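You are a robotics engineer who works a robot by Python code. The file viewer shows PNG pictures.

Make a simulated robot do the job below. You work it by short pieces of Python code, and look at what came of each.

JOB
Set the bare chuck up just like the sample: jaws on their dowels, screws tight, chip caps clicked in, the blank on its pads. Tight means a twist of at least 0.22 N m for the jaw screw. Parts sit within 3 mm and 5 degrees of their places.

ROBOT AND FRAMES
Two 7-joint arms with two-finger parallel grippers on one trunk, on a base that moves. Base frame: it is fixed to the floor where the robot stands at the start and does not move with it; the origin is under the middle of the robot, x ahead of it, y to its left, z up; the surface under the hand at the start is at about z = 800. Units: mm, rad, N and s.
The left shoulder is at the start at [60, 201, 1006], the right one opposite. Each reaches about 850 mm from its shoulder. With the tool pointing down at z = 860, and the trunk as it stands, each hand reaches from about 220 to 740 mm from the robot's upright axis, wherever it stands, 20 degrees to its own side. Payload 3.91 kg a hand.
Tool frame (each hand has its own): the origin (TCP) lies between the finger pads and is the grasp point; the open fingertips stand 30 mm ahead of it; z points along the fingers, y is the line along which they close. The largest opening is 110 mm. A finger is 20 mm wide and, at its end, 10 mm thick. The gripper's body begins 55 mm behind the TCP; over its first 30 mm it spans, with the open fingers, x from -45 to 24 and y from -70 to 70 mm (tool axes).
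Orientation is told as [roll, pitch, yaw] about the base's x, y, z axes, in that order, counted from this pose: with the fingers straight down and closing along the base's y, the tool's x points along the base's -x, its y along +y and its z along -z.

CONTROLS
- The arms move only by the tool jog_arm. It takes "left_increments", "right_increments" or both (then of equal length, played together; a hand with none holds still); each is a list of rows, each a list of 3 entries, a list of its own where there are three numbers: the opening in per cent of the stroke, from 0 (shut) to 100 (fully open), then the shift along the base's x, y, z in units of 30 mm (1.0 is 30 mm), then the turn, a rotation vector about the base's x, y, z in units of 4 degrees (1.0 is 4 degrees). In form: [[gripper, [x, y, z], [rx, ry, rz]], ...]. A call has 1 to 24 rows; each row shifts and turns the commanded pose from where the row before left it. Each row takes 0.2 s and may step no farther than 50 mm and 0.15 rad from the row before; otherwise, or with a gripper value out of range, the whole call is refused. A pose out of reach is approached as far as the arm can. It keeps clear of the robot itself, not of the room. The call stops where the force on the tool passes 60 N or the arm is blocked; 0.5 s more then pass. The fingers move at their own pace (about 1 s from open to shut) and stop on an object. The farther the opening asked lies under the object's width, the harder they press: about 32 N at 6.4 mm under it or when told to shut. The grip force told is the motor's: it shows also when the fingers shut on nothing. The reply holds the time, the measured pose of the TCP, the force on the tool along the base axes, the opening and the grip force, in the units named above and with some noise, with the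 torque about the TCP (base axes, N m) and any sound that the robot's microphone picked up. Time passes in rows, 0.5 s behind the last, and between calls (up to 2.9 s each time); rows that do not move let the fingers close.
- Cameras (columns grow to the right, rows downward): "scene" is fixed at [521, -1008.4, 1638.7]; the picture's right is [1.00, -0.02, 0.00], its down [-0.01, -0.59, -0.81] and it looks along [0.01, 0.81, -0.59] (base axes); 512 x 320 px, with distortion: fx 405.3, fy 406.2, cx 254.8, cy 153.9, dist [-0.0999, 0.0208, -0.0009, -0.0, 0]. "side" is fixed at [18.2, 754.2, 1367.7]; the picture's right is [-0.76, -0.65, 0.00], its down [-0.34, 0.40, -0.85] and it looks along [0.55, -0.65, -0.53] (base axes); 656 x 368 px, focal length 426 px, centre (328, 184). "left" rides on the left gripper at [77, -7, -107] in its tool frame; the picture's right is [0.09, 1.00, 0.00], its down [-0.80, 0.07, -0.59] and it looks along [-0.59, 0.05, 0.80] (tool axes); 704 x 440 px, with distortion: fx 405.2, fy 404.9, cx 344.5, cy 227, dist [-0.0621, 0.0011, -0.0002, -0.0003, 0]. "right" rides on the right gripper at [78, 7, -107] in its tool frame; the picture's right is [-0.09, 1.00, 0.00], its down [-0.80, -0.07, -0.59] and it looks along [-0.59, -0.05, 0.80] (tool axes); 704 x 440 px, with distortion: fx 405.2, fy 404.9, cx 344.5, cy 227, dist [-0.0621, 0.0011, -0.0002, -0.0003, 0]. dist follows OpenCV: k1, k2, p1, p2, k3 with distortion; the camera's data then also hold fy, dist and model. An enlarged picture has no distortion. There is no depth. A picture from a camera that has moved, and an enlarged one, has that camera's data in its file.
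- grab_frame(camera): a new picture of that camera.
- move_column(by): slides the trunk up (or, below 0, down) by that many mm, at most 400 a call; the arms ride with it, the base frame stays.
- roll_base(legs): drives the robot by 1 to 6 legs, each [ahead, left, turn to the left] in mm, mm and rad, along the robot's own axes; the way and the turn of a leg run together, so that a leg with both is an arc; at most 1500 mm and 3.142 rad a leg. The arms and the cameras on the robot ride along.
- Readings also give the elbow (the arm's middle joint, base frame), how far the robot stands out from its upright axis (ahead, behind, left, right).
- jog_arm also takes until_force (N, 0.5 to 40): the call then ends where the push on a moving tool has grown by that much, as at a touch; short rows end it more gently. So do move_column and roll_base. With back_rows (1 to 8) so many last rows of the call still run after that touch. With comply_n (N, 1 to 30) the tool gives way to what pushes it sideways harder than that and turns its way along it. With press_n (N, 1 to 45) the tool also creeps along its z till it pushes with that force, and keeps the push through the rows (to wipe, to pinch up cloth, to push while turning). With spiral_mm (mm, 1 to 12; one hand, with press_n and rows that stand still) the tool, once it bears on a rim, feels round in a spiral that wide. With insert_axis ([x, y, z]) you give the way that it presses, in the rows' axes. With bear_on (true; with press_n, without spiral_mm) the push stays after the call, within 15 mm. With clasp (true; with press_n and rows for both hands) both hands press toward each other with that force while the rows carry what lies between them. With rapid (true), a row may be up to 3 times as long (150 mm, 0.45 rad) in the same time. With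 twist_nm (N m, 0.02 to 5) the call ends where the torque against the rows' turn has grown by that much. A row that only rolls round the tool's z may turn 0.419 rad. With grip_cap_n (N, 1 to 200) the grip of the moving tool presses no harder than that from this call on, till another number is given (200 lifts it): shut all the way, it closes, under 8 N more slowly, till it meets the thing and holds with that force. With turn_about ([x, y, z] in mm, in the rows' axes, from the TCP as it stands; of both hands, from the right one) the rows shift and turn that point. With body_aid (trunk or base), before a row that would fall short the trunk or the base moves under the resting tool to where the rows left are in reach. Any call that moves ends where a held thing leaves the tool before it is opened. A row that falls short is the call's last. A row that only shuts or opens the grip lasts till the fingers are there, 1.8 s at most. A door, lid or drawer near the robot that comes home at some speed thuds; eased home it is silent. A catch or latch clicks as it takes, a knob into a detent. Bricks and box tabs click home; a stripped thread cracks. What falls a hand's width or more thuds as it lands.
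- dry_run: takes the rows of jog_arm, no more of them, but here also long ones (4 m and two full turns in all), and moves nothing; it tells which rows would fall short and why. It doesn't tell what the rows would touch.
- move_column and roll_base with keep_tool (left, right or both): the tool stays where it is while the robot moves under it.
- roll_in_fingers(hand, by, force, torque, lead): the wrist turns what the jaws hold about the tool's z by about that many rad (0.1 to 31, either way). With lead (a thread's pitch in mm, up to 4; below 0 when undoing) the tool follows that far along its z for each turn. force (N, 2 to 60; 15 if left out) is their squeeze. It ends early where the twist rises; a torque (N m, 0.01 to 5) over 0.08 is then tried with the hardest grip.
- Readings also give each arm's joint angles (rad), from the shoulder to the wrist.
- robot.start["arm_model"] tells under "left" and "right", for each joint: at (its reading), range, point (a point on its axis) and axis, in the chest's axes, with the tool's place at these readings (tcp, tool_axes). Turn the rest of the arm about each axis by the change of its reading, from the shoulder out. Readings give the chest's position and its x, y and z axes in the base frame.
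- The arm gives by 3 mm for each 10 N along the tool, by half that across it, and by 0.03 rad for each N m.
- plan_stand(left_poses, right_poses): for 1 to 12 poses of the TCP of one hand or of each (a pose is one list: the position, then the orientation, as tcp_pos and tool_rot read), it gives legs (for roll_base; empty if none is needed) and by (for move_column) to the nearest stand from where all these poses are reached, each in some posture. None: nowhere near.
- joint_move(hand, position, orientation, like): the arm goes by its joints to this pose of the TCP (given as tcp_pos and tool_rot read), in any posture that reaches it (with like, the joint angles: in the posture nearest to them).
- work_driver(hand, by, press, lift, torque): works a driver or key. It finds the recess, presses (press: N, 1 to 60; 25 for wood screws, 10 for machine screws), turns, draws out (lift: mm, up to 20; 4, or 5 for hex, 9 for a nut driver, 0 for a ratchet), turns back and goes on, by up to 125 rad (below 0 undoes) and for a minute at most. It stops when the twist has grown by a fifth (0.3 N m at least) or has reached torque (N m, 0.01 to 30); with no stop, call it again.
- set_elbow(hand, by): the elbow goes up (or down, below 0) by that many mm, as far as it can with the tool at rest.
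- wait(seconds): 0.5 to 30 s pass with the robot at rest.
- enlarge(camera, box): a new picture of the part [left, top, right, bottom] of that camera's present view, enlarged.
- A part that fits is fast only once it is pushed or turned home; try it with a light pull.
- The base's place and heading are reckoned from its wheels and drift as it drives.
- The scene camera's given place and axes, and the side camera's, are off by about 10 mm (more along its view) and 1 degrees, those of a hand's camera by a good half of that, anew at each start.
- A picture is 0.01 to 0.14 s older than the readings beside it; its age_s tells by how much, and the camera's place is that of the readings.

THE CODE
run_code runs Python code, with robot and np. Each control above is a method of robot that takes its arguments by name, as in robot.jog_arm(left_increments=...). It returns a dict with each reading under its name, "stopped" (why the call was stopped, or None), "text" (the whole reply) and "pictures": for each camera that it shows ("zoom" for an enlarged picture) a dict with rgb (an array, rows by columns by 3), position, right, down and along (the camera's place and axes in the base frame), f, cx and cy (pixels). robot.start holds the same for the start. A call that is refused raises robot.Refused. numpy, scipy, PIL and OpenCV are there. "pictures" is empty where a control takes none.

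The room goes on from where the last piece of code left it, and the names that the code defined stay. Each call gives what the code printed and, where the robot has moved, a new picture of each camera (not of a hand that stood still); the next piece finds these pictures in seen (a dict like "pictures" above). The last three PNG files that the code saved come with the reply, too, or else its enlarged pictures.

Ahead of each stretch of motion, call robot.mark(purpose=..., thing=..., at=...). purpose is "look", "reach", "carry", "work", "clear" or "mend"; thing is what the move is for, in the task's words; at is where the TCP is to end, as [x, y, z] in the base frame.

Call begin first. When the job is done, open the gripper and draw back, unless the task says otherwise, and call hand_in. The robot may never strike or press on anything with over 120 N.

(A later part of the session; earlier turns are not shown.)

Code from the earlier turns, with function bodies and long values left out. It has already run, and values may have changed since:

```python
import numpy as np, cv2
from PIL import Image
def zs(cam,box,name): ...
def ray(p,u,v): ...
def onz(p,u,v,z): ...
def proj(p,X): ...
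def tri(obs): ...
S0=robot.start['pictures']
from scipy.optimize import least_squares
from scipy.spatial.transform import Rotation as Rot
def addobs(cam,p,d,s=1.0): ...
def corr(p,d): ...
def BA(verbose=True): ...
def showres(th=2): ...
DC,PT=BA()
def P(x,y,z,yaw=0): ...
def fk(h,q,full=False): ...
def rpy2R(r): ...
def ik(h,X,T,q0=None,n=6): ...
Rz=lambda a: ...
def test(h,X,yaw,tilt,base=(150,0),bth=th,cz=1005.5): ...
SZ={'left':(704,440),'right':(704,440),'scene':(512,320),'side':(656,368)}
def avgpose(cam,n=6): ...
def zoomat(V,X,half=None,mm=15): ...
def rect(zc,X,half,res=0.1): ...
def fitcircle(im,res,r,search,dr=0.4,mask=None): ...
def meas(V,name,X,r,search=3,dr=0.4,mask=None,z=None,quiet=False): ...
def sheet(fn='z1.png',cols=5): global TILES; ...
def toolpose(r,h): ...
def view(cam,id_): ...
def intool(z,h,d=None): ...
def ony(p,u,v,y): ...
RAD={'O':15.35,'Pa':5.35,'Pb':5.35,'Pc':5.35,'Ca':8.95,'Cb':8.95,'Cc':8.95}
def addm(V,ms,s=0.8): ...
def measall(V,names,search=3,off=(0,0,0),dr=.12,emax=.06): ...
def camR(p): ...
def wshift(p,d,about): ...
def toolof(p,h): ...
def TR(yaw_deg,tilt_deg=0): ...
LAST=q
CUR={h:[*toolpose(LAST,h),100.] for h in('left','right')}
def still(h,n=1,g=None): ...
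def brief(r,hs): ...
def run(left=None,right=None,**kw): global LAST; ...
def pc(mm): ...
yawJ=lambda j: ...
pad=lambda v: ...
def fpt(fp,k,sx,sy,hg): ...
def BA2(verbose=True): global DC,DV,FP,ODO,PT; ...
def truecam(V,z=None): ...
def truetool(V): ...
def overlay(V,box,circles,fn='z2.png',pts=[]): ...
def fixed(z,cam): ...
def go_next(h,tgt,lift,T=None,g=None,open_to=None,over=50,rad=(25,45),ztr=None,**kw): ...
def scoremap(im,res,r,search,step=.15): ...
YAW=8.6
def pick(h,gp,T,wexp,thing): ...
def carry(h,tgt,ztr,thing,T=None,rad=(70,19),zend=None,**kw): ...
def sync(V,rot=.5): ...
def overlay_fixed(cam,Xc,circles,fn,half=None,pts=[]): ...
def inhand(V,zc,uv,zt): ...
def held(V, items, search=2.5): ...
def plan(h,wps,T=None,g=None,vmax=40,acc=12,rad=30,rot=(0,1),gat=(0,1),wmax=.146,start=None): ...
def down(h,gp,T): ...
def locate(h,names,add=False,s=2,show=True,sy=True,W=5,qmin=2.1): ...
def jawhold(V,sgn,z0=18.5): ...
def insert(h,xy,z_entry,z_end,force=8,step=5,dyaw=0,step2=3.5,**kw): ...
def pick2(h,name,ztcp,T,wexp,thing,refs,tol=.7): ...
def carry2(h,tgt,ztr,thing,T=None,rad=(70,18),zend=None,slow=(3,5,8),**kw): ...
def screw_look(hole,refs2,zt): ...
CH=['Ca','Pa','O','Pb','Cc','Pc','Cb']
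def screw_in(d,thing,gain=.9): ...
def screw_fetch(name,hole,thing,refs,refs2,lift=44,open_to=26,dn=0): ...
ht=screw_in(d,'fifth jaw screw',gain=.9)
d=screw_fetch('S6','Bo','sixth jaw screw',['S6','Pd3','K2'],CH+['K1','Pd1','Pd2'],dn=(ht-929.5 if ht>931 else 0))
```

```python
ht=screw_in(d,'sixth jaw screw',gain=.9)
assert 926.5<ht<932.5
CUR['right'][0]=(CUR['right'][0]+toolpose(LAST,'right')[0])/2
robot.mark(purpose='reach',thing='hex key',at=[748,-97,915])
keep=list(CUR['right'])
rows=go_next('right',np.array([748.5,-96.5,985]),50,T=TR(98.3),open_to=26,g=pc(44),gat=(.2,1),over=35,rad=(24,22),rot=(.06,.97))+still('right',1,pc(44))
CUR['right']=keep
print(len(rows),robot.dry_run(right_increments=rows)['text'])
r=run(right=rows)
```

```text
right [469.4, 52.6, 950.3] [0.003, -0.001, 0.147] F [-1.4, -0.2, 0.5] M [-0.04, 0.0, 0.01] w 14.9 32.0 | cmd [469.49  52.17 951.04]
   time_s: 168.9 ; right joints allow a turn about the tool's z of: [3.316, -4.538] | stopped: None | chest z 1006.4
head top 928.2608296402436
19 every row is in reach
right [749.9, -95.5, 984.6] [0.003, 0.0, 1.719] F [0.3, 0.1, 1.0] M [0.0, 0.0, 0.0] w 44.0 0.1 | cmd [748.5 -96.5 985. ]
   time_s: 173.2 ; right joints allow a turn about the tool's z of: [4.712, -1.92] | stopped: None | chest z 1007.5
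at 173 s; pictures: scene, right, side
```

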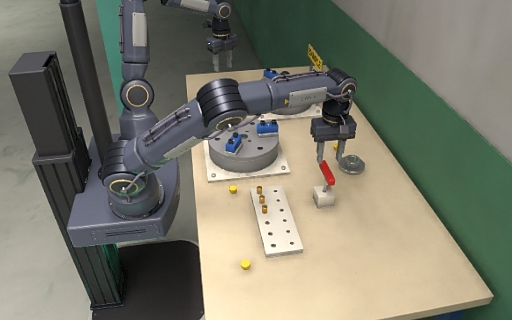

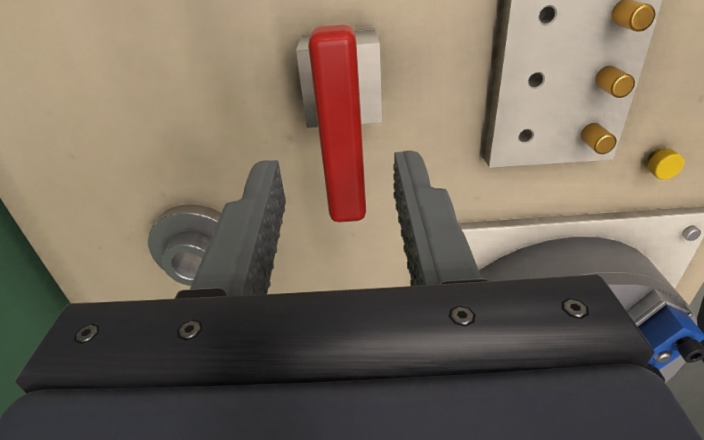

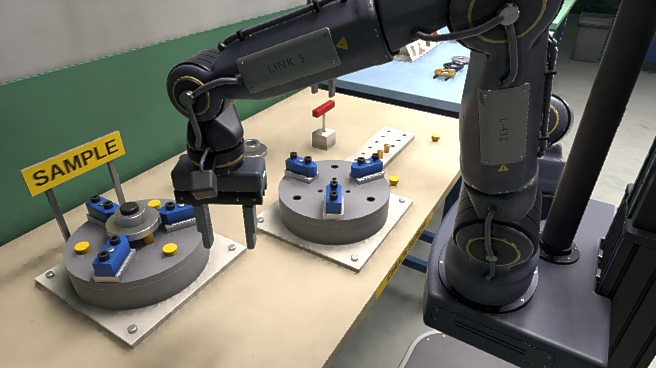

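```python
V=locate('right',['Pd1','Pd2','Pd3','K1'],add=True,show=False)
def zview(V,box):
    z=dict(robot.enlarge(camera=V['cam'],box=box)['pictures']['zoom'])
    for k in('position','right','down','along'): z[k]=V[k]
    return truecam(V,z)
def zfix(cam,Xc,half):
    c=fixed(S0[cam],cam); uv=proj(c,Xc)[0]; W,H=SZ[cam]; w=half*W/H
    return fixed(robot.enlarge(camera=cam,box=[int(uv[0]-w),int(uv[1]-half),int(uv[0]+w),int(uv[1]+half)])['pictures']['zoom'],cam)
def redplanes(z):
    im=z['rgb'].astype(float); m=((im[...,0]>1.9*im[...,1])&(im[...,0]>40)&(im[...,0]>1.9*im[...,2])).astype(np.uint8)
    m=cv2.morphologyEx(m,cv2.MORPH_OPEN,np.ones((3,3)))
    cs__=cv2.findContours(m,cv2.RETR_EXTERNAL,cv2.CHAIN_APPROX_NONE)[0]; c=max(cs__,key=cv2.contourArea)[:,0].astype(float)
    out=[]
    for a in np.linspace(0,2*np.pi,72,endpoint=False):
        n2=np.array([np.cos(a),np.sin(a)]); p=c[(c@n2).argmax()]+.5*n2; t=np.array([-n2[1],n2[0]])
        o,d1=ray(z,*(p-20*t)); _,d2=ray(z,*(p+20*t)); n=np.cross(d1,d2); n/=np.linalg.norm(n)
        if n@(ray(z,*(p+5*n2))[1])<0: n=-n
        out.append((o,n))
    return out
zr=zview(V,[180,15,500,230]); zsd=zfix('side',[748,-97,880],36); zsc=zfix('scene',[748,-97,880],36)
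PLS=[redplanes(z) for z in(zr,zsd,zsc)]
def fitbox(PLS,x0,free=True):
    def f(x):
        R=Rot.from_rotvec(x[3:6]).as_matrix()@Rz(np.radians(98.3)); r=[]
        for i,pl in enumerate(PLS):
            o=np.array([p[0] for p in pl]);n=np.array([p[1] for p in pl])
            r.append((((x[:3]-o)*n).sum(1)+np.abs(n@R)@(x[6:9]/2-x[9])+x[9])*(3 if i==0 else 1))
        return np.concatenate(r)
    s=least_squares(f,x0,loss='soft_l1',f_scale=.3,x_scale=[1,1,1,.01,.01,.01,1,1,1,1]); return s.x,[np.round(np.std(a),2) for a in np.split(s.fun,len(PLS))]
xk,e=fitbox(PLS,[748,-97,915,0,0,0,92,20,18,3]); print(xk[:3],np.degrees(xk[3:6]),xk[6:],e)
Image.fromarray(zr['rgb']).save('z1.png')
overlay_fixed('side',[748,-97,870],[],'z2.png',half=32,pts=[np.r_[xk[:2],z] for z in(900,870,846)]);overlay_fixed('scene',[748,-97,870],[],'z3.png',half=28,pts=[np.r_[xk[:2],z] for z in(900,870,846)]);
```

```text
R40 dv [-0.05 -0.6   0.01] [-0.21 -0.17 -0.32] res,q {'Pd1': (0.3, 4.4), 'Pd2': (0.2, 4.1), 'Pd3': (1.3, 3.6), 'K1': (1.5, 3.8)} bad []
sync right [0.97 1.97 0.55] [ 0.32 -0.28  3.78]
[748.57 -96.38 915.21] [ 0.18 -0.    0.58] [93.87 19.26 22.04  4.87] [np.float64(0.36), np.float64(0.36), np.float64(1.14)]
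at 173 s; pictures: z1.png, z2.png, z3.png
```

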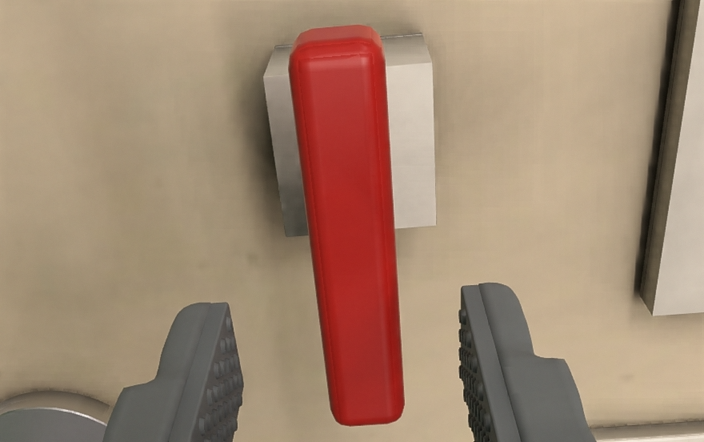

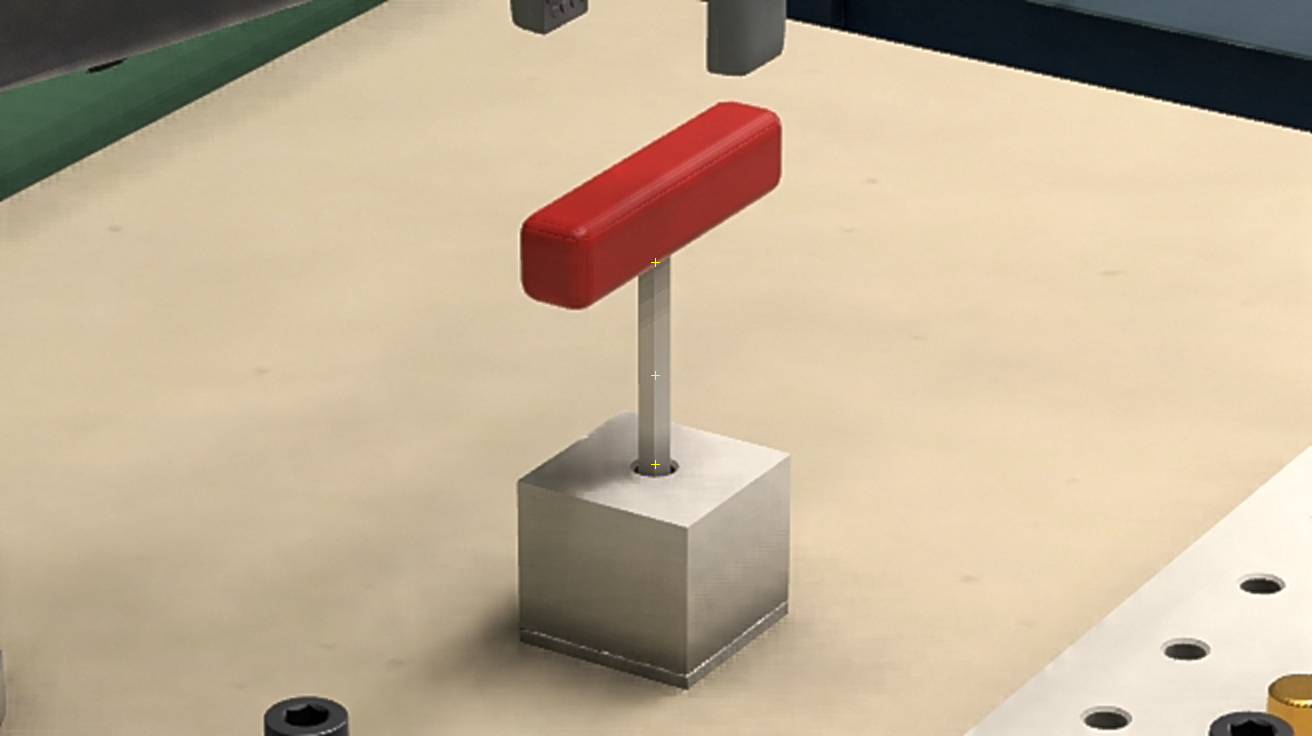

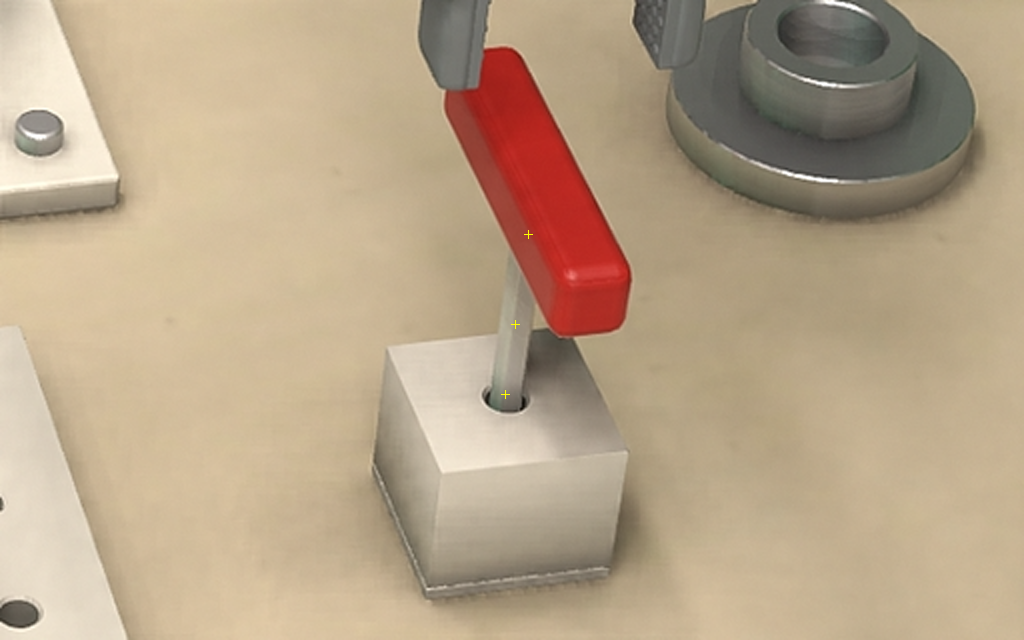

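```python
KEY=np.array([748.6,-96.4,915.2]); KYAW=98.7
robot.mark(purpose='reach',thing='hex key',at=KEY.round().tolist())
X=CUR['right'][0]
r=run(right=plan('right',[np.r_[KEY[:2],960],KEY],TR(KYAW),vmax=16,acc=6,rad=10,rot=(0,.6)))
def keyinhand(V,x0=(0,0,0)):
    z=dict(robot.enlarge(camera='right',box=[190,60,510,280])['pictures']['zoom']); zt=intool(z,'right')
    im=z['rgb'].astype(float); m=((im[...,0]>1.9*im[...,1])&(im[...,0]>30)&(im[...,0]>1.9*im[...,2])).astype(np.uint8)
    m=cv2.morphologyEx(m,cv2.MORPH_OPEN,np.ones((3,3)))
    c=max(cv2.findContours(m,cv2.RETR_EXTERNAL,cv2.CHAIN_APPROX_NONE)[0],key=cv2.contourArea)[:,0].astype(float)
    out=[]
    for a in np.radians(np.arange(185,356,5)):
        n2=np.array([np.cos(a),np.sin(a)]); p=c[(c@n2).argmax()]+.5*n2; t=np.array([-n2[1],n2[0]])
        o,d1=ray(zt,*(p-20*t)); _,d2=ray(zt,*(p+20*t)); n=np.cross(d1,d2); n/=np.linalg.norm(n)
        if n@(ray(zt,*(p+5*n2))[1])<0: n=-n
        out.append(n)
    n=np.array(out); hs=xk[6:9]/2-xk[9]
    s=least_squares(lambda x:np.r_[n@(x-o)+np.abs(n)@hs+xk[9],.3*(x[2]-x0[2])],np.array(x0,float))
    Image.fromarray(z['rgb']).save('z1.png'); print('handle centre in tool',s.x,np.std(s.fun)); return s.x
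V=locate('right',['Pd1','Pd2','Pd3'],show=False); print(truetool(V)[0])
kc=keyinhand(V)
```

```text
right [748.9, -96.6, 912.0] [0.003, 0.0, 1.719] F [-0.2, 0.3, 0.1] M [-0.01, 0.01, 0.06] w 44.0 0.0 | cmd [748.6 -96.4 915.2]
   time_s: 174.9 ; right joints allow a turn about the tool's z of: [4.887, -1.92] | stopped: None | chest z 1007.5
R41 dv [ 0.48  1.1  -0.24] [ 0.04 -0.08 -0.18] res,q {'Pd1': (0.4, 4.5), 'Pd2': (0.5, 3.0)} bad []
sync right [ 0.65  0.75 -2.2 ] [ 0.44  1.33 -1.98]
[749.25 -95.65 913.  ]
handle centre in tool [ 0.55  0.12 -0.84] 0.10532025605164032
at 175 s; pictures: scene, right, side, z1.png
```

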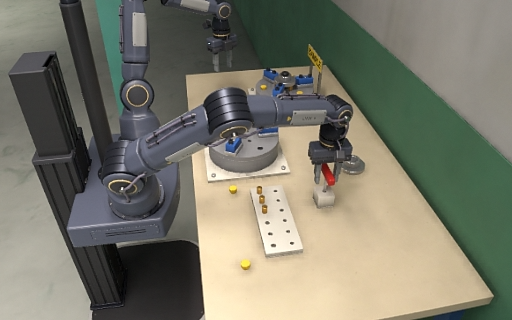

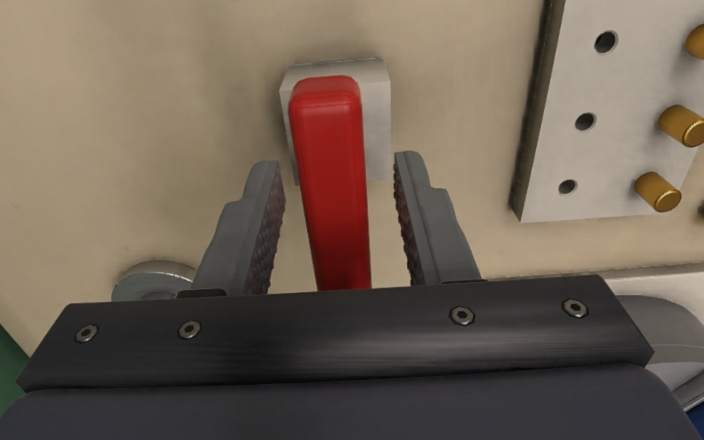

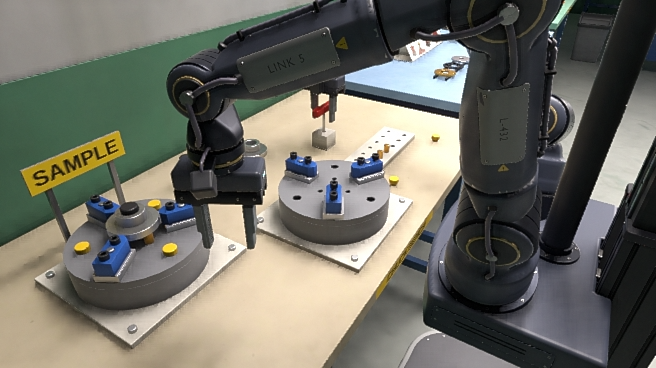

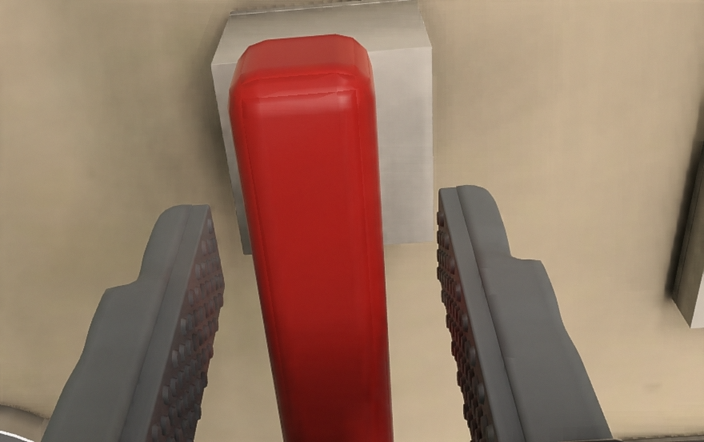

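```python
r=run(right=still('right',1,0)); KEYGRIP=CUR['right'][0].copy(); assert 15<r['right_gripper_width']<21
X,T0,g=CUR['right']; tg=np.r_[PT['Ao'][:2],1047]
slow=(4,7,10,14); rows=[[0,[0,0,s/30],[0,0,0]] for s in slow]
rows+=plan('right',[np.r_[X[:2],1068],np.r_[tg[:2],1068],tg],rad=[75,12],start=[X+[0,0,sum(slow)],T0,0])+still('right',1)
print(len(rows),robot.dry_run(right_increments=rows)['text'])
robot.mark(purpose='carry',thing='hex key',at=tg.round().tolist())
r=run(right=rows)
```

```text
right [747.5, -96.7, 912.7] [0.003, 0.001, 1.727] F [0.06, -0.13, 0.0] M [-0.01, -0.03, 0.03] w 19.5 31.9 | cmd [749.25 -95.65 913.  ]
   time_s: 176.1 ; right joints allow a turn about the tool's z of: [4.887, -1.92] | stopped: None | chest z 1007.5
19 every row is in reach
right [611.0, 163.3, 1046.7] [0.003, 0.001, 1.727] F [-0.3, -0.5, -1.3] M [0.01, 0.01, -0.01] w 19.5 32.2 | cmd [ 611.22  165.42 1047.  ]
   time_s: 180.8 ; right joints allow a turn about the tool's z of: [4.014, -2.443] | stopped: None | chest z 1007.0
at 181 s; pictures: scene, right, side
```

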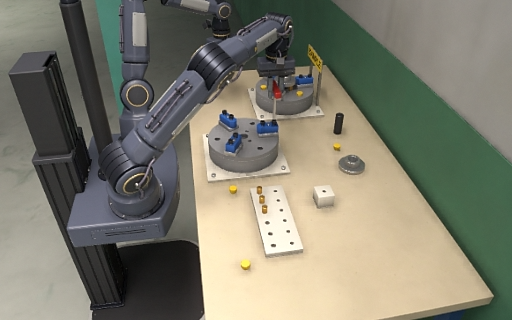

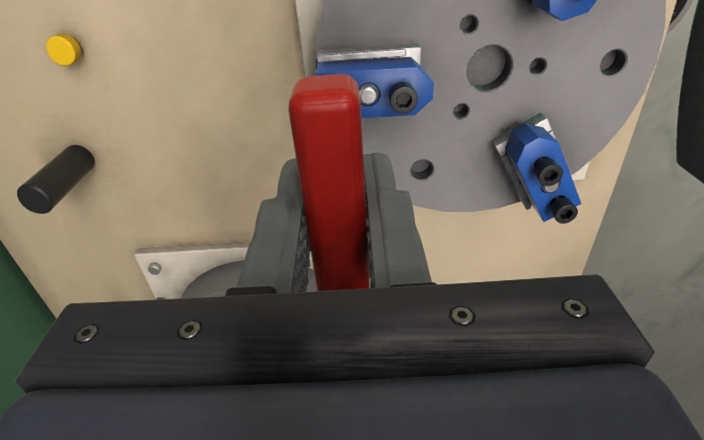

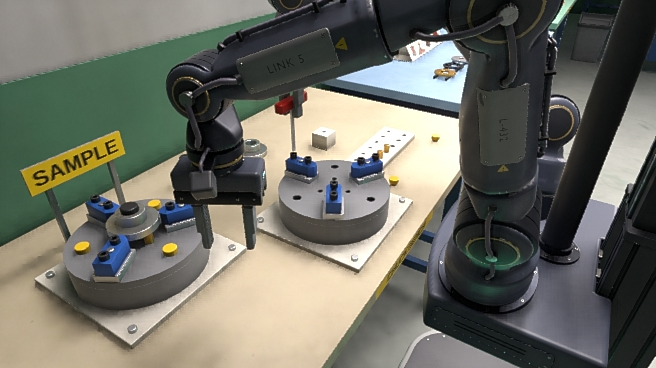

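```python
V=locate('right',CH+['K3'],add=True,show=False); X,T=truetool(V); print(X,PT['Ao'])
kc=keyinhand(V)
RAD['PIN']=15
m=meas(V,'PIN',PT['PIN'],15,search=5,dr=.5); mp=m
for k in ('Ai','Ci','Co'):
    Xn,Tn=toolof(V,'right'); m=meas(V,k,np.r_[PT[k][:2],928.2]+Xn-X,8,search=2,dr=.1,quiet=True); print(k,m['C']-(Xn-X)-np.r_[PT[k][:2],0],m['r'])
sheet('z1.png')
cs_=[(X+T@[kc[0],0,110],4,(255,0,0)),(np.r_[PT['Ao'][:2],928.3],8,(0,255,0))]
za=overlay_fixed('side',np.r_[PT['Ao'][:2],935],cs_,'z2.png');zb=overlay_fixed('scene',np.r_[PT['Ao'][:2],935],cs_,'z3.png');
```

```text
R42 dv [-0.37 -0.87  0.64] [-0.22  0.04 -0.45] res,q {'Ca': (0.4, 4.8), 'Pa': (0.3, 4.4), 'O': (2.4, 3.4), 'Pb': (0.5, 3.1), 'Cc': (0.5, 4.1), 'Pc': (0.5, 3.6), 'K3': (0.7, 3.3)} bad []
sync right [ 0.49 -1.99  0.48] [-0.24  2.79  5.01]
[ 611.71  163.43 1047.48] [611.22 165.42 887.89]
handle centre in tool [-0.05 -0.22  1.25] 0.1994306817139112
PIN [860.51 281.58 878.81] d [-0.68 -0.51] r 14.92 e 0.039
Ai [ -0.19  -0.08 928.2 ] 7.943786889126924
Ci [ -0.18  -0.11 928.2 ] 7.946486576666708
Co [ -0.2   -0.06 928.2 ] 7.9717191233520355
at 181 s; pictures: z1.png, z2.png, z3.png
```

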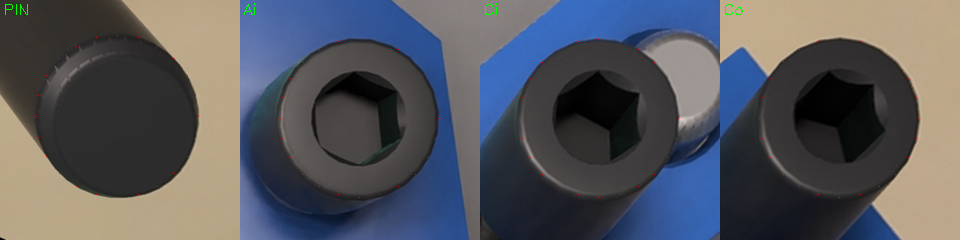

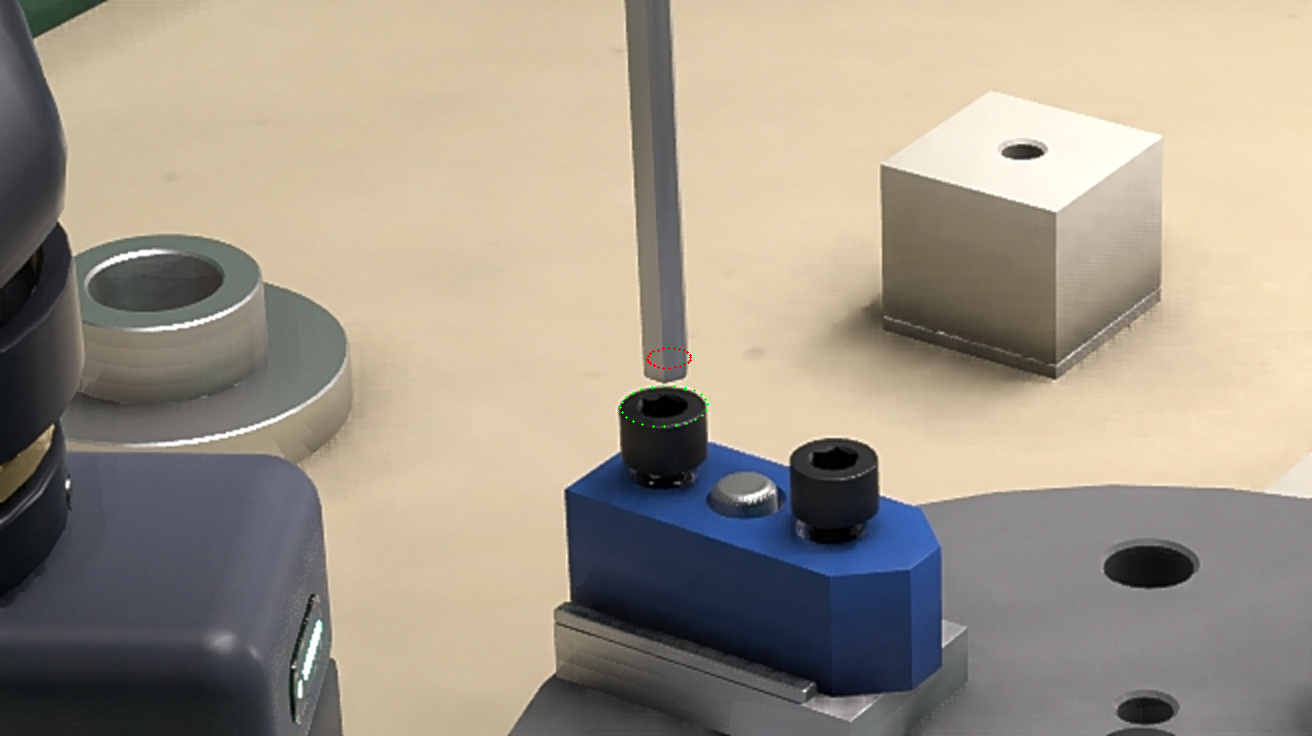

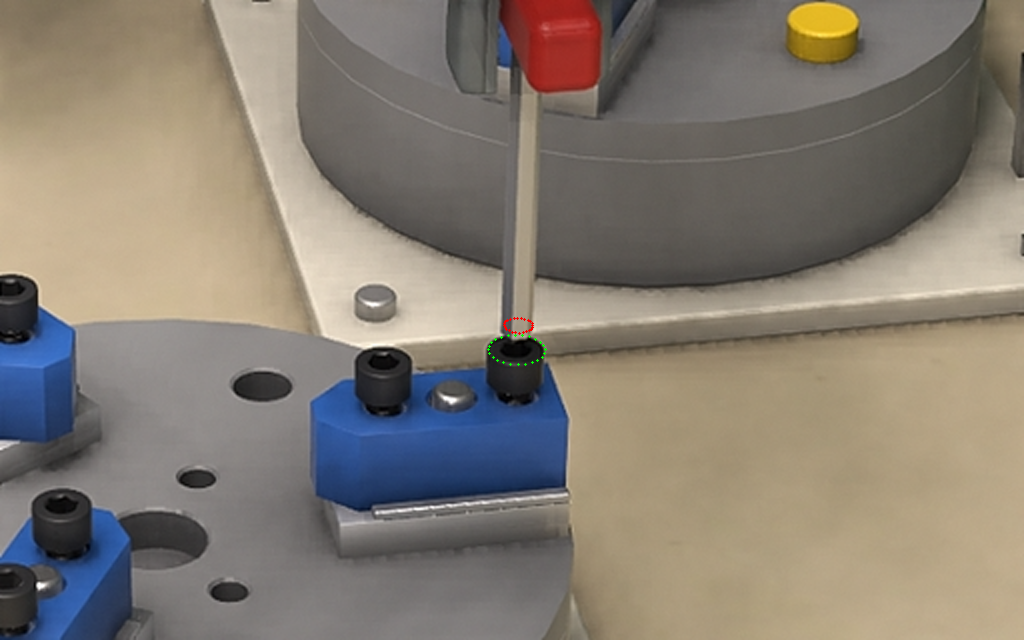

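```python
KTIP=np.array([-1.0,0,112.7])
robot.mark(purpose='work',thing='jaw screw (far jaw, outer)',at=np.r_[PT['Ao'][:2],1032].round().tolist())
r=robot.work_driver(hand='right',by=40,press=10,lift=5,torque=0.4); LAST=r
print(r['text'])
```

```text
time_s: 243.4
left_tcp_pos: [428.3, 481.7, 1001.0]
left_tool_rot: [0.0, 0.003, -0.891]
left_contact_force: [-0.2, -1.1, -0.1]
left_mean force: [0.01, 0.03, 0.02]
left_ft_torque: [-0.01, 0.02, -0.01]
left_gripper_width: 49.7
left_finger_force: 0.0
left_joint angles: [0.175, 0.113, -0.257, 1.696, -0.312, 1.199, -1.374]
left_elbow: [168.6, 344.6, 1320.5]
right_tcp_pos: [610.3, 159.4, 1040.3]
right_tool_rot: [-0.024, -0.005, 0.63]
right_contact_force: [0.4, 0.9, 0.3]
right_mean force: [-0.07, -0.09, 3.38]
right_ft_torque: [-0.01, 0.05, 0.02]
right_gripper_width: 19.5
right_finger_force: 31.9
right_joint angles: [-0.62, 0.883, 0.093, 0.967, -0.367, 1.525, 0.264]
right_elbow: [409.6, -81.2, 1259.7]
trunk travel left (down, up): [-451.0, 139.0]
robot x, y, heading: [117.5, 13.2, 0.15]
stands out: [558.0, 287.0, 510.0, 297.0]
chest position: [120.3, 11.2, 1007.0]
chest axes: [[0.9888, 0.1493, -0.0018], [-0.1493, 0.9888, -0.0012], [0.0016, 0.0014, 1.0]]
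turned: 0.0
stopped: the bit has found no recess
at 243 s; pictures: scene, right, side
```

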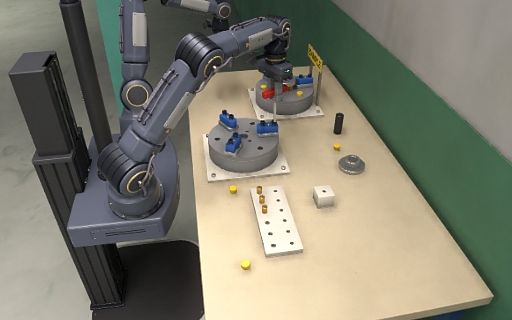

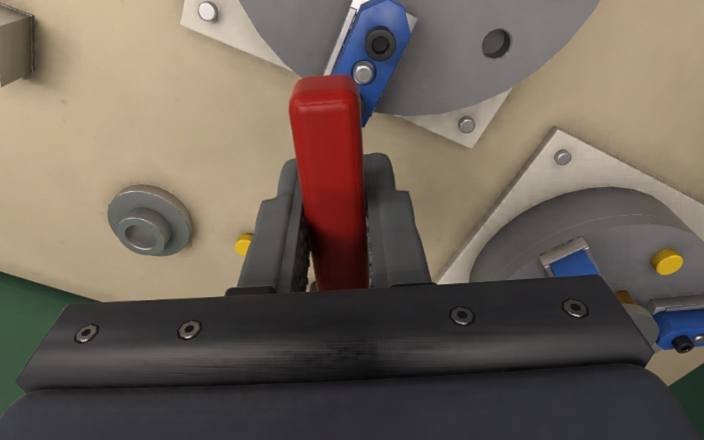

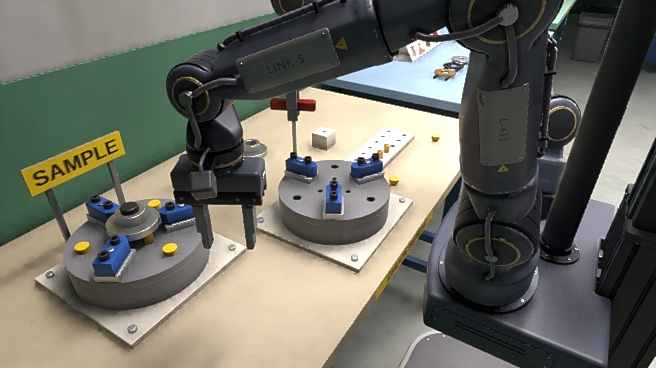

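```python
CUR['right'][0],CUR['right'][1]=toolpose(LAST,'right')
V=locate('right',CH+['K3'],show=False); X,T=truetool(V); CUR['right'][1]=T; print(X,X+T@KTIP,PT['Ao'])
kc=keyinhand(V)
cs_=[(X+T@KTIP,4,(255,0,0)),(np.r_[PT['Ao'][:2],928.3],8,(0,255,0))]
za=overlay_fixed('side',np.r_[PT['Ao'][:2],935],cs_,'z2.png');zb=overlay_fixed('scene',np.r_[PT['Ao'][:2],935],cs_,'z3.png');
```

```text
R43 dv [-0.45 -1.51  0.06] [-0.24  0.05 -0.22] res,q {'Cc': (0.3, 3.6), 'K3': (0.9, 2.4)} bad []
sync right [0.61 0.76 0.65] [ 0.12 -1.21  0.89]
[ 610.91  160.16 1040.95] [613.91 158.91 928.29] [611.22 165.42 887.89]
handle centre in tool [ 0.09 -0.25  1.06] 0.15169357282985832
at 243 s; pictures: z1.png, z2.png, z3.png
```

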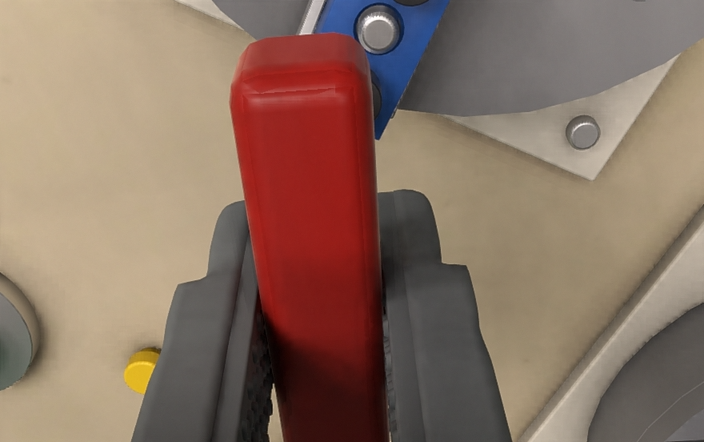

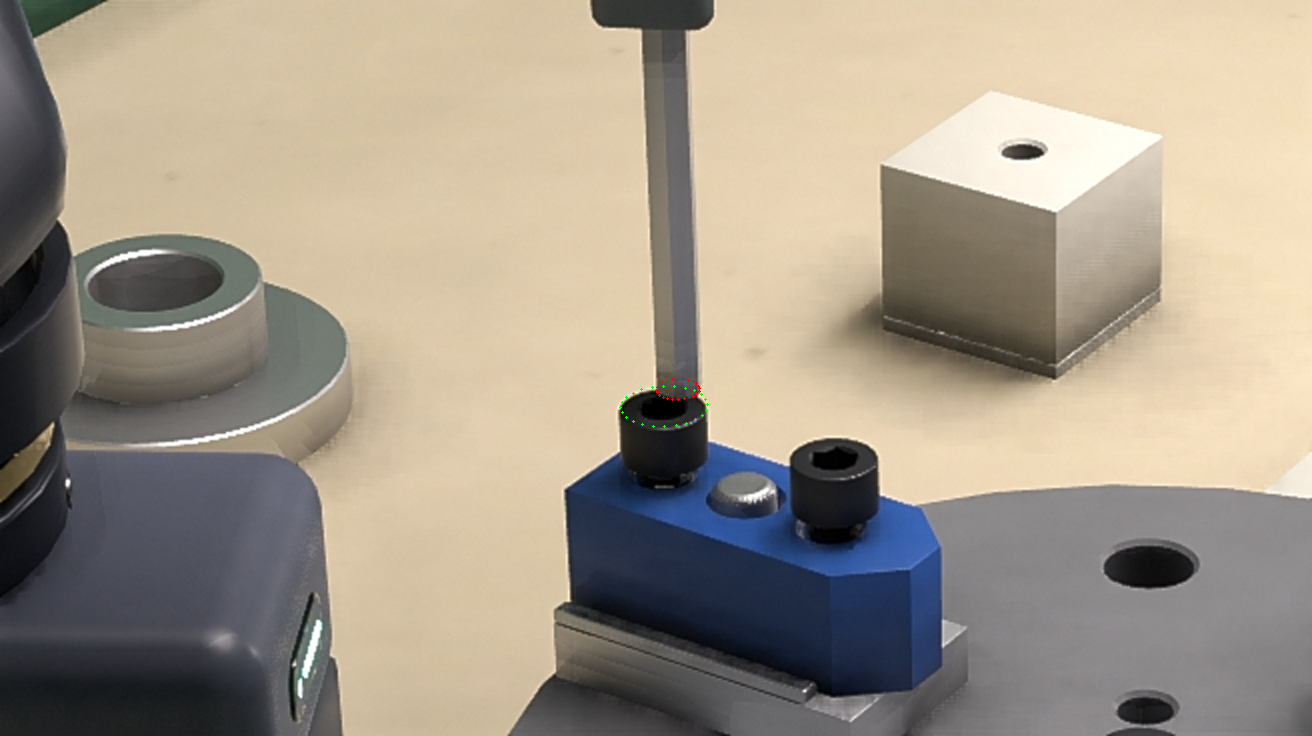

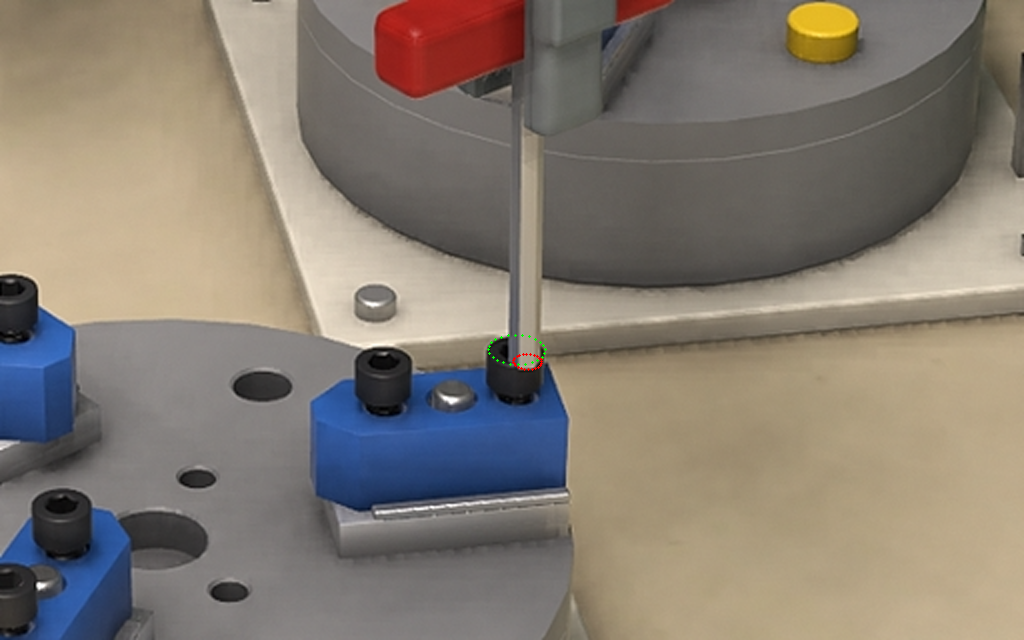

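```python
for s in 'ABC':
    for k in 'io': PT['h'+s+k]=np.r_[PT[s+k][:2],928.2]; RAD['h'+s+k]=7.97
PT['hAo'][2]=927.7
X=CUR['right'][0]
rr=plan('right',[X+[0,0,28],np.r_[KEY[:2],1050],np.r_[KEY[:2],972]],TR(KYAW),rad=[14,50],rot=(.05,.92))
rl=still('left',3)+plan('left',[np.r_[PT['Ao'][:2],1003],np.r_[PT['Ao'][:2],970]],TR(-51),pc(26),rad=22)
n=max(len(rl),len(rr))+1; rl+=still('left',n-len(rl),pc(26)); rr+=still('right',n-len(rr))
print(n,robot.dry_run(left_increments=rl,right_increments=rr)['text'])
robot.mark(purpose='mend',thing='jaw screw (the key found no recess; the left fingers take over)',at=np.r_[PT['Ao'][:2],950].round().tolist())
r=run(left=rl,right=rr)
VL=locate('left',CH+['hAi','hAo']); print(CUR['left'][0],PT['Ao'])
```

```text
17 every row is in reach
left [607.1, 165.2, 971.5] [0.0, 0.005, -0.891] F [-0.2, 0.4, 0.5] M [0.01, 0.03, -0.01] w 25.9 0.0 | cmd [611.22 165.42 970.  ]
right [747.5, -96.9, 970.0] [0.003, -0.003, 1.721] F [-0.8, -1.3, -0.8] M [0.02, 0.03, 0.02] w 19.5 32.0 | cmd [748.6 -96.4 972. ]
   time_s: 247.6 ; left joints allow a turn about the tool's z of: [2.793, -4.538] ; right joints allow a turn about the tool's z of: [4.712, -1.745] | stopped: None | chest z 1006.7
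L44 dv [0.45 1.16 0.07] [ 0.22  0.09 -0.47] res,q {'Pb': (0.5, 5.0), 'Cb': (1.5, 4.9), 'hAi': (1.9, 2.6), 'hAo': (2.3, 2.5)} bad []
sync left [-3.12  0.17  3.28] [ 0.37 -0.34 -1.67]
[608.09 165.59 973.28] [611.22 165.42 887.89]
at 248 s; pictures: scene, right, left, side, z1.png
```

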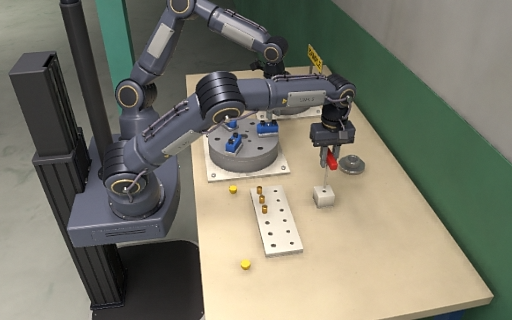

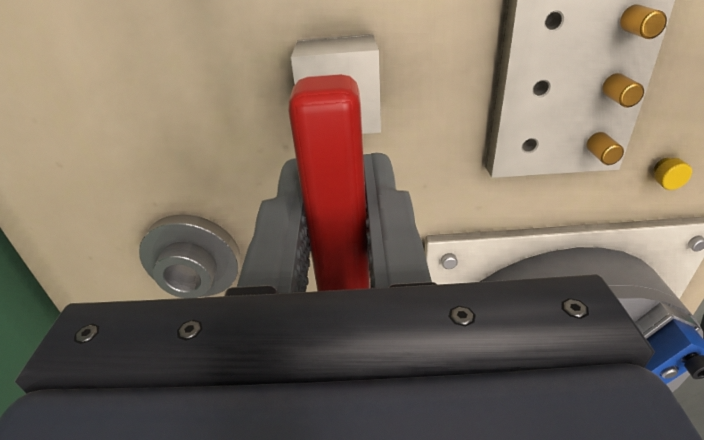

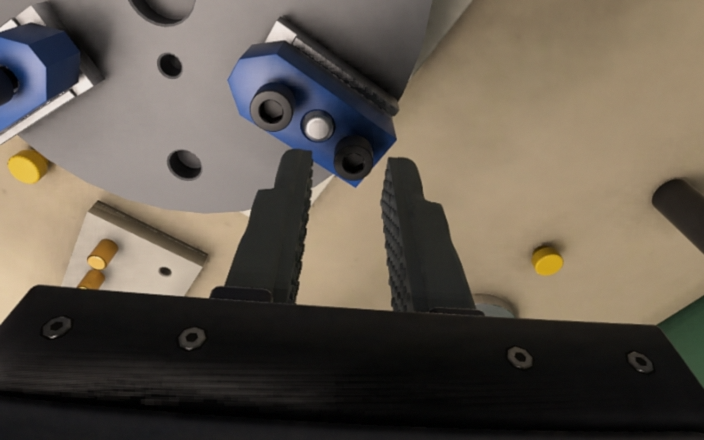

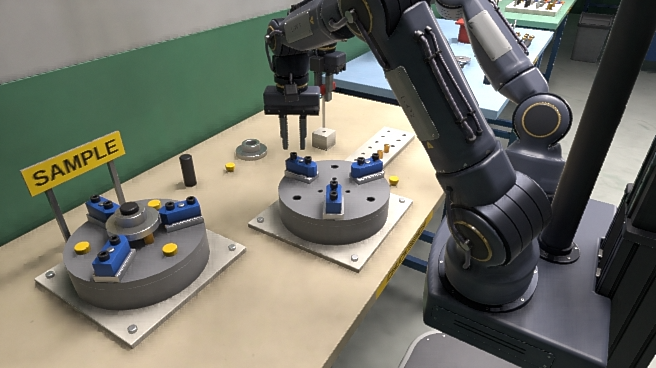

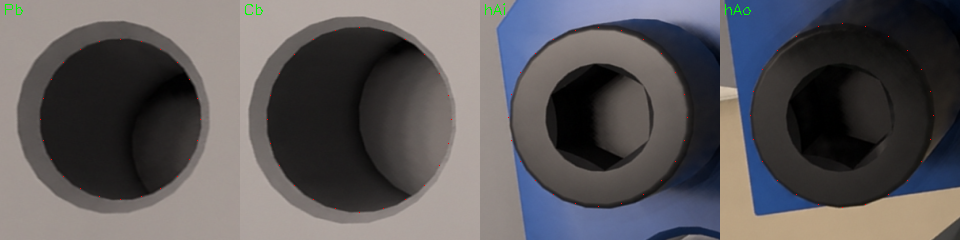

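```python
def onto(h,hole,z,T,thing,refs,tol=.9):
    gp=np.r_[PT[hole][:2],z]
    robot.mark(purpose='reach',thing=thing,at=gp.round().tolist())
    X=CUR[h][0]; g2=gp+np.r_[.2*(X[:2]-gp[:2]),.4]
    r=run(**{h:down(h,g2,T)}); assert not r['stopped']
    V=locate(h,refs,show=False); X,Tt=truetool(V); e=gp-(X+Tt@[0,0,25]+[0,0,25]); print('  centring',e)
    if np.linalg.norm(e[:2])>tol or abs(e[2])>1.0:
        r=run(**{h:[[CUR[h][2],(e*.85/30).tolist(),[0,0,0]]]})
        V=locate(h,refs,show=False); X,Tt=truetool(V); e=gp-(X+Tt@[0,0,25]+[0,0,25]); print('  centring',e)
    return e
e=onto('left','Ao',950.5,TR(-51),'jaw screw (far jaw, outer)',CH+['hAi','hAo'])
overlay_fixed('side',np.r_[PT['Ao'][:2],925],[],'z2.png');
```

```text
left [610.0, 164.7, 947.4] [0.0, 0.005, -0.891] F [-1.0, -0.5, -0.1] M [-0.01, 0.02, 0.0] w 25.9 0.0 | cmd [610.59 165.45 950.9 ]
   time_s: 248.6 ; left joints allow a turn about the tool's z of: [2.793, -4.538] | stopped: None | chest z 1006.7
L45 dv [ 0.16  0.42 -0.09] [ 0.17  0.08 -0.47] res,q {'Pb': (0.2, 5.4), 'Cb': (1.6, 5.0), 'hAi': (1.8, 2.8), 'hAo': (2.1, 3.0)} bad []
sync left [ 0.29  0.37 -0.97] [ 0.84 -0.91 -1.29]
  centring [ 0.31 -0.43  0.57]
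at 249 s; pictures: scene, left, side, z2.png
```

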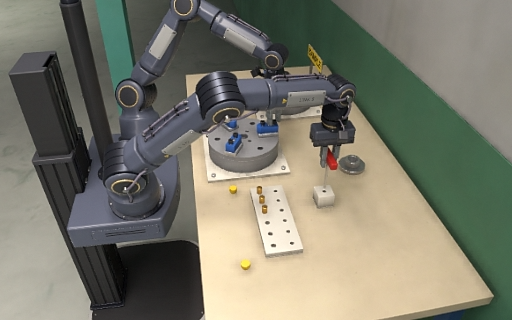

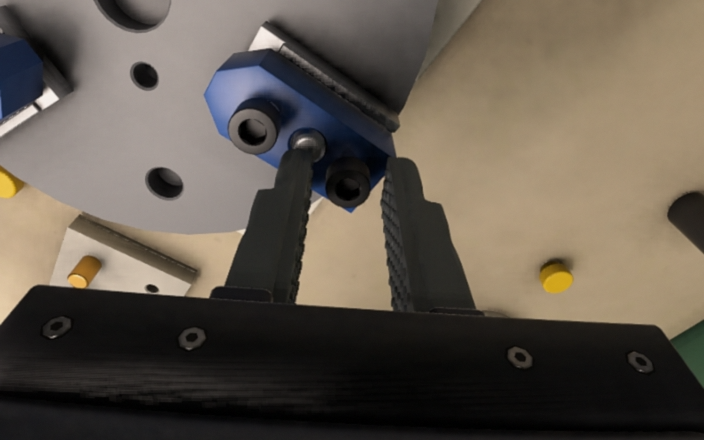

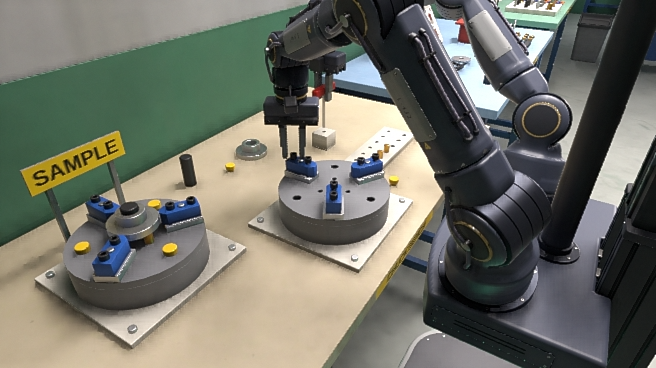

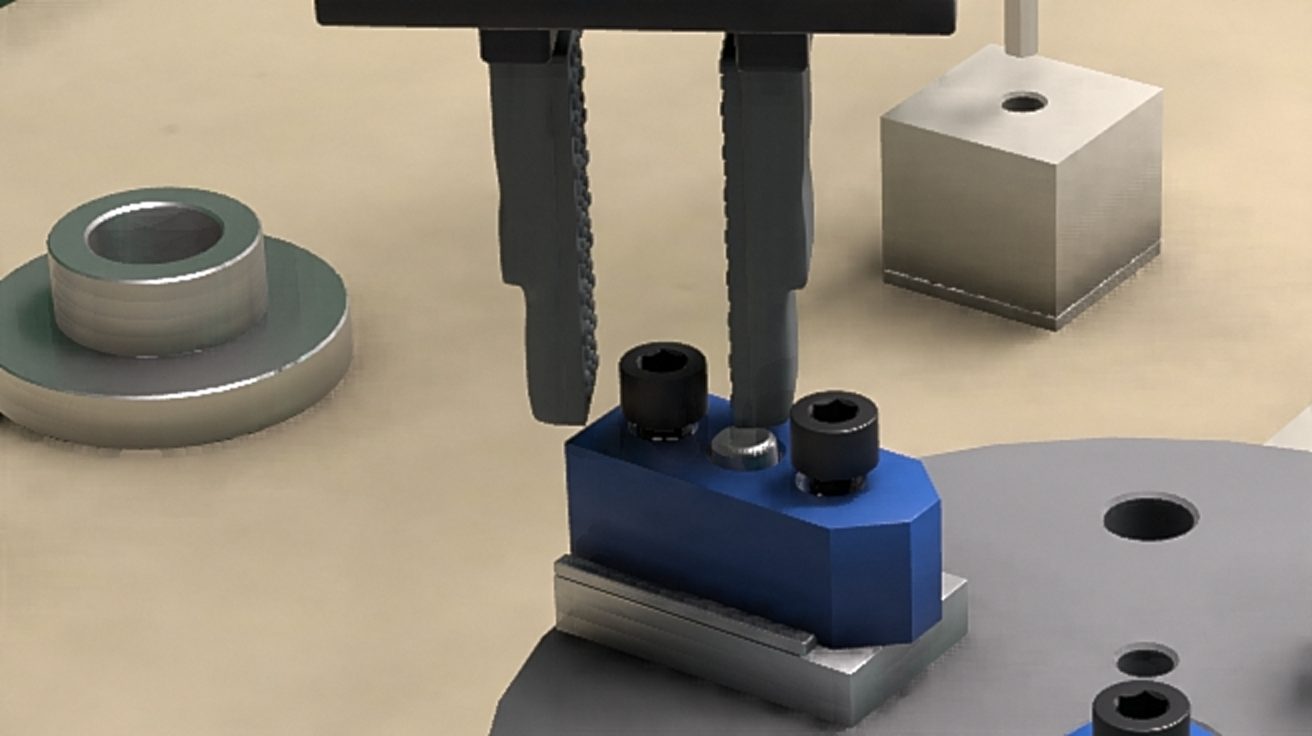

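```python
robot.mark(purpose='work',thing='jaw screw (far jaw, outer)',at=np.r_[PT['Ao'][:2],950].round().tolist())
r=robot.roll_in_fingers(hand='left',by=24,force=15,torque=0.33,lead=0.1); LAST=r
print(r['text'])
overlay_fixed('side',np.r_[PT['Ao'][:2],925],[(np.r_[PT['Ao'][:2],924],8,(0,255,0))],'z2.png');
```

```text
time_s: 313.5
left_tcp_pos: [610.0, 164.2, 947.7]
left_tool_rot: [-0.007, 0.006, 3.067]
left_contact_force: [-0.7, 0.0, 0.0]
left_mean force: [-0.11, 0.21, -0.3]
left_ft_torque: [0.0, 0.03, -0.01]
left_gripper_width: 24.6
left_finger_force: 0.0
left_joint angles: [-0.03, 0.724, 0.51, 1.468, -0.689, 1.267, -2.62]
left_elbow: [356.4, 329.6, 1249.0]
right_tcp_pos: [747.5, -96.9, 970.0]
right_tool_rot: [0.003, -0.003, 1.721]
right_contact_force: [0.0, 0.3, 0.0]
right_mean force: [-0.1, -0.07, -0.71]
right_ft_torque: [0.04, 0.0, 0.0]
right_gripper_width: 19.5
right_finger_force: 32.1
right_joint angles: [-0.009, 0.813, 0.218, 1.007, -0.506, 1.417, -1.306]
right_elbow: [466.4, -222.2, 1225.3]
trunk travel left (down, up): [-451.0, 139.0]
robot x, y, heading: [117.5, 13.2, 0.15]
stands out: [662.0, 287.0, 359.0, 352.0]
chest position: [122.9, 8.4, 1006.7]
chest axes: [[0.9888, 0.1493, -0.0026], [-0.1493, 0.9888, 0.0002], [0.0026, 0.0002, 1.0]]
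fingers rolled: 17.907
strokes: 8
stopped: the twist at the wrist rose to the torque asked for
at 314 s; pictures: scene, left, side, z2.png
```

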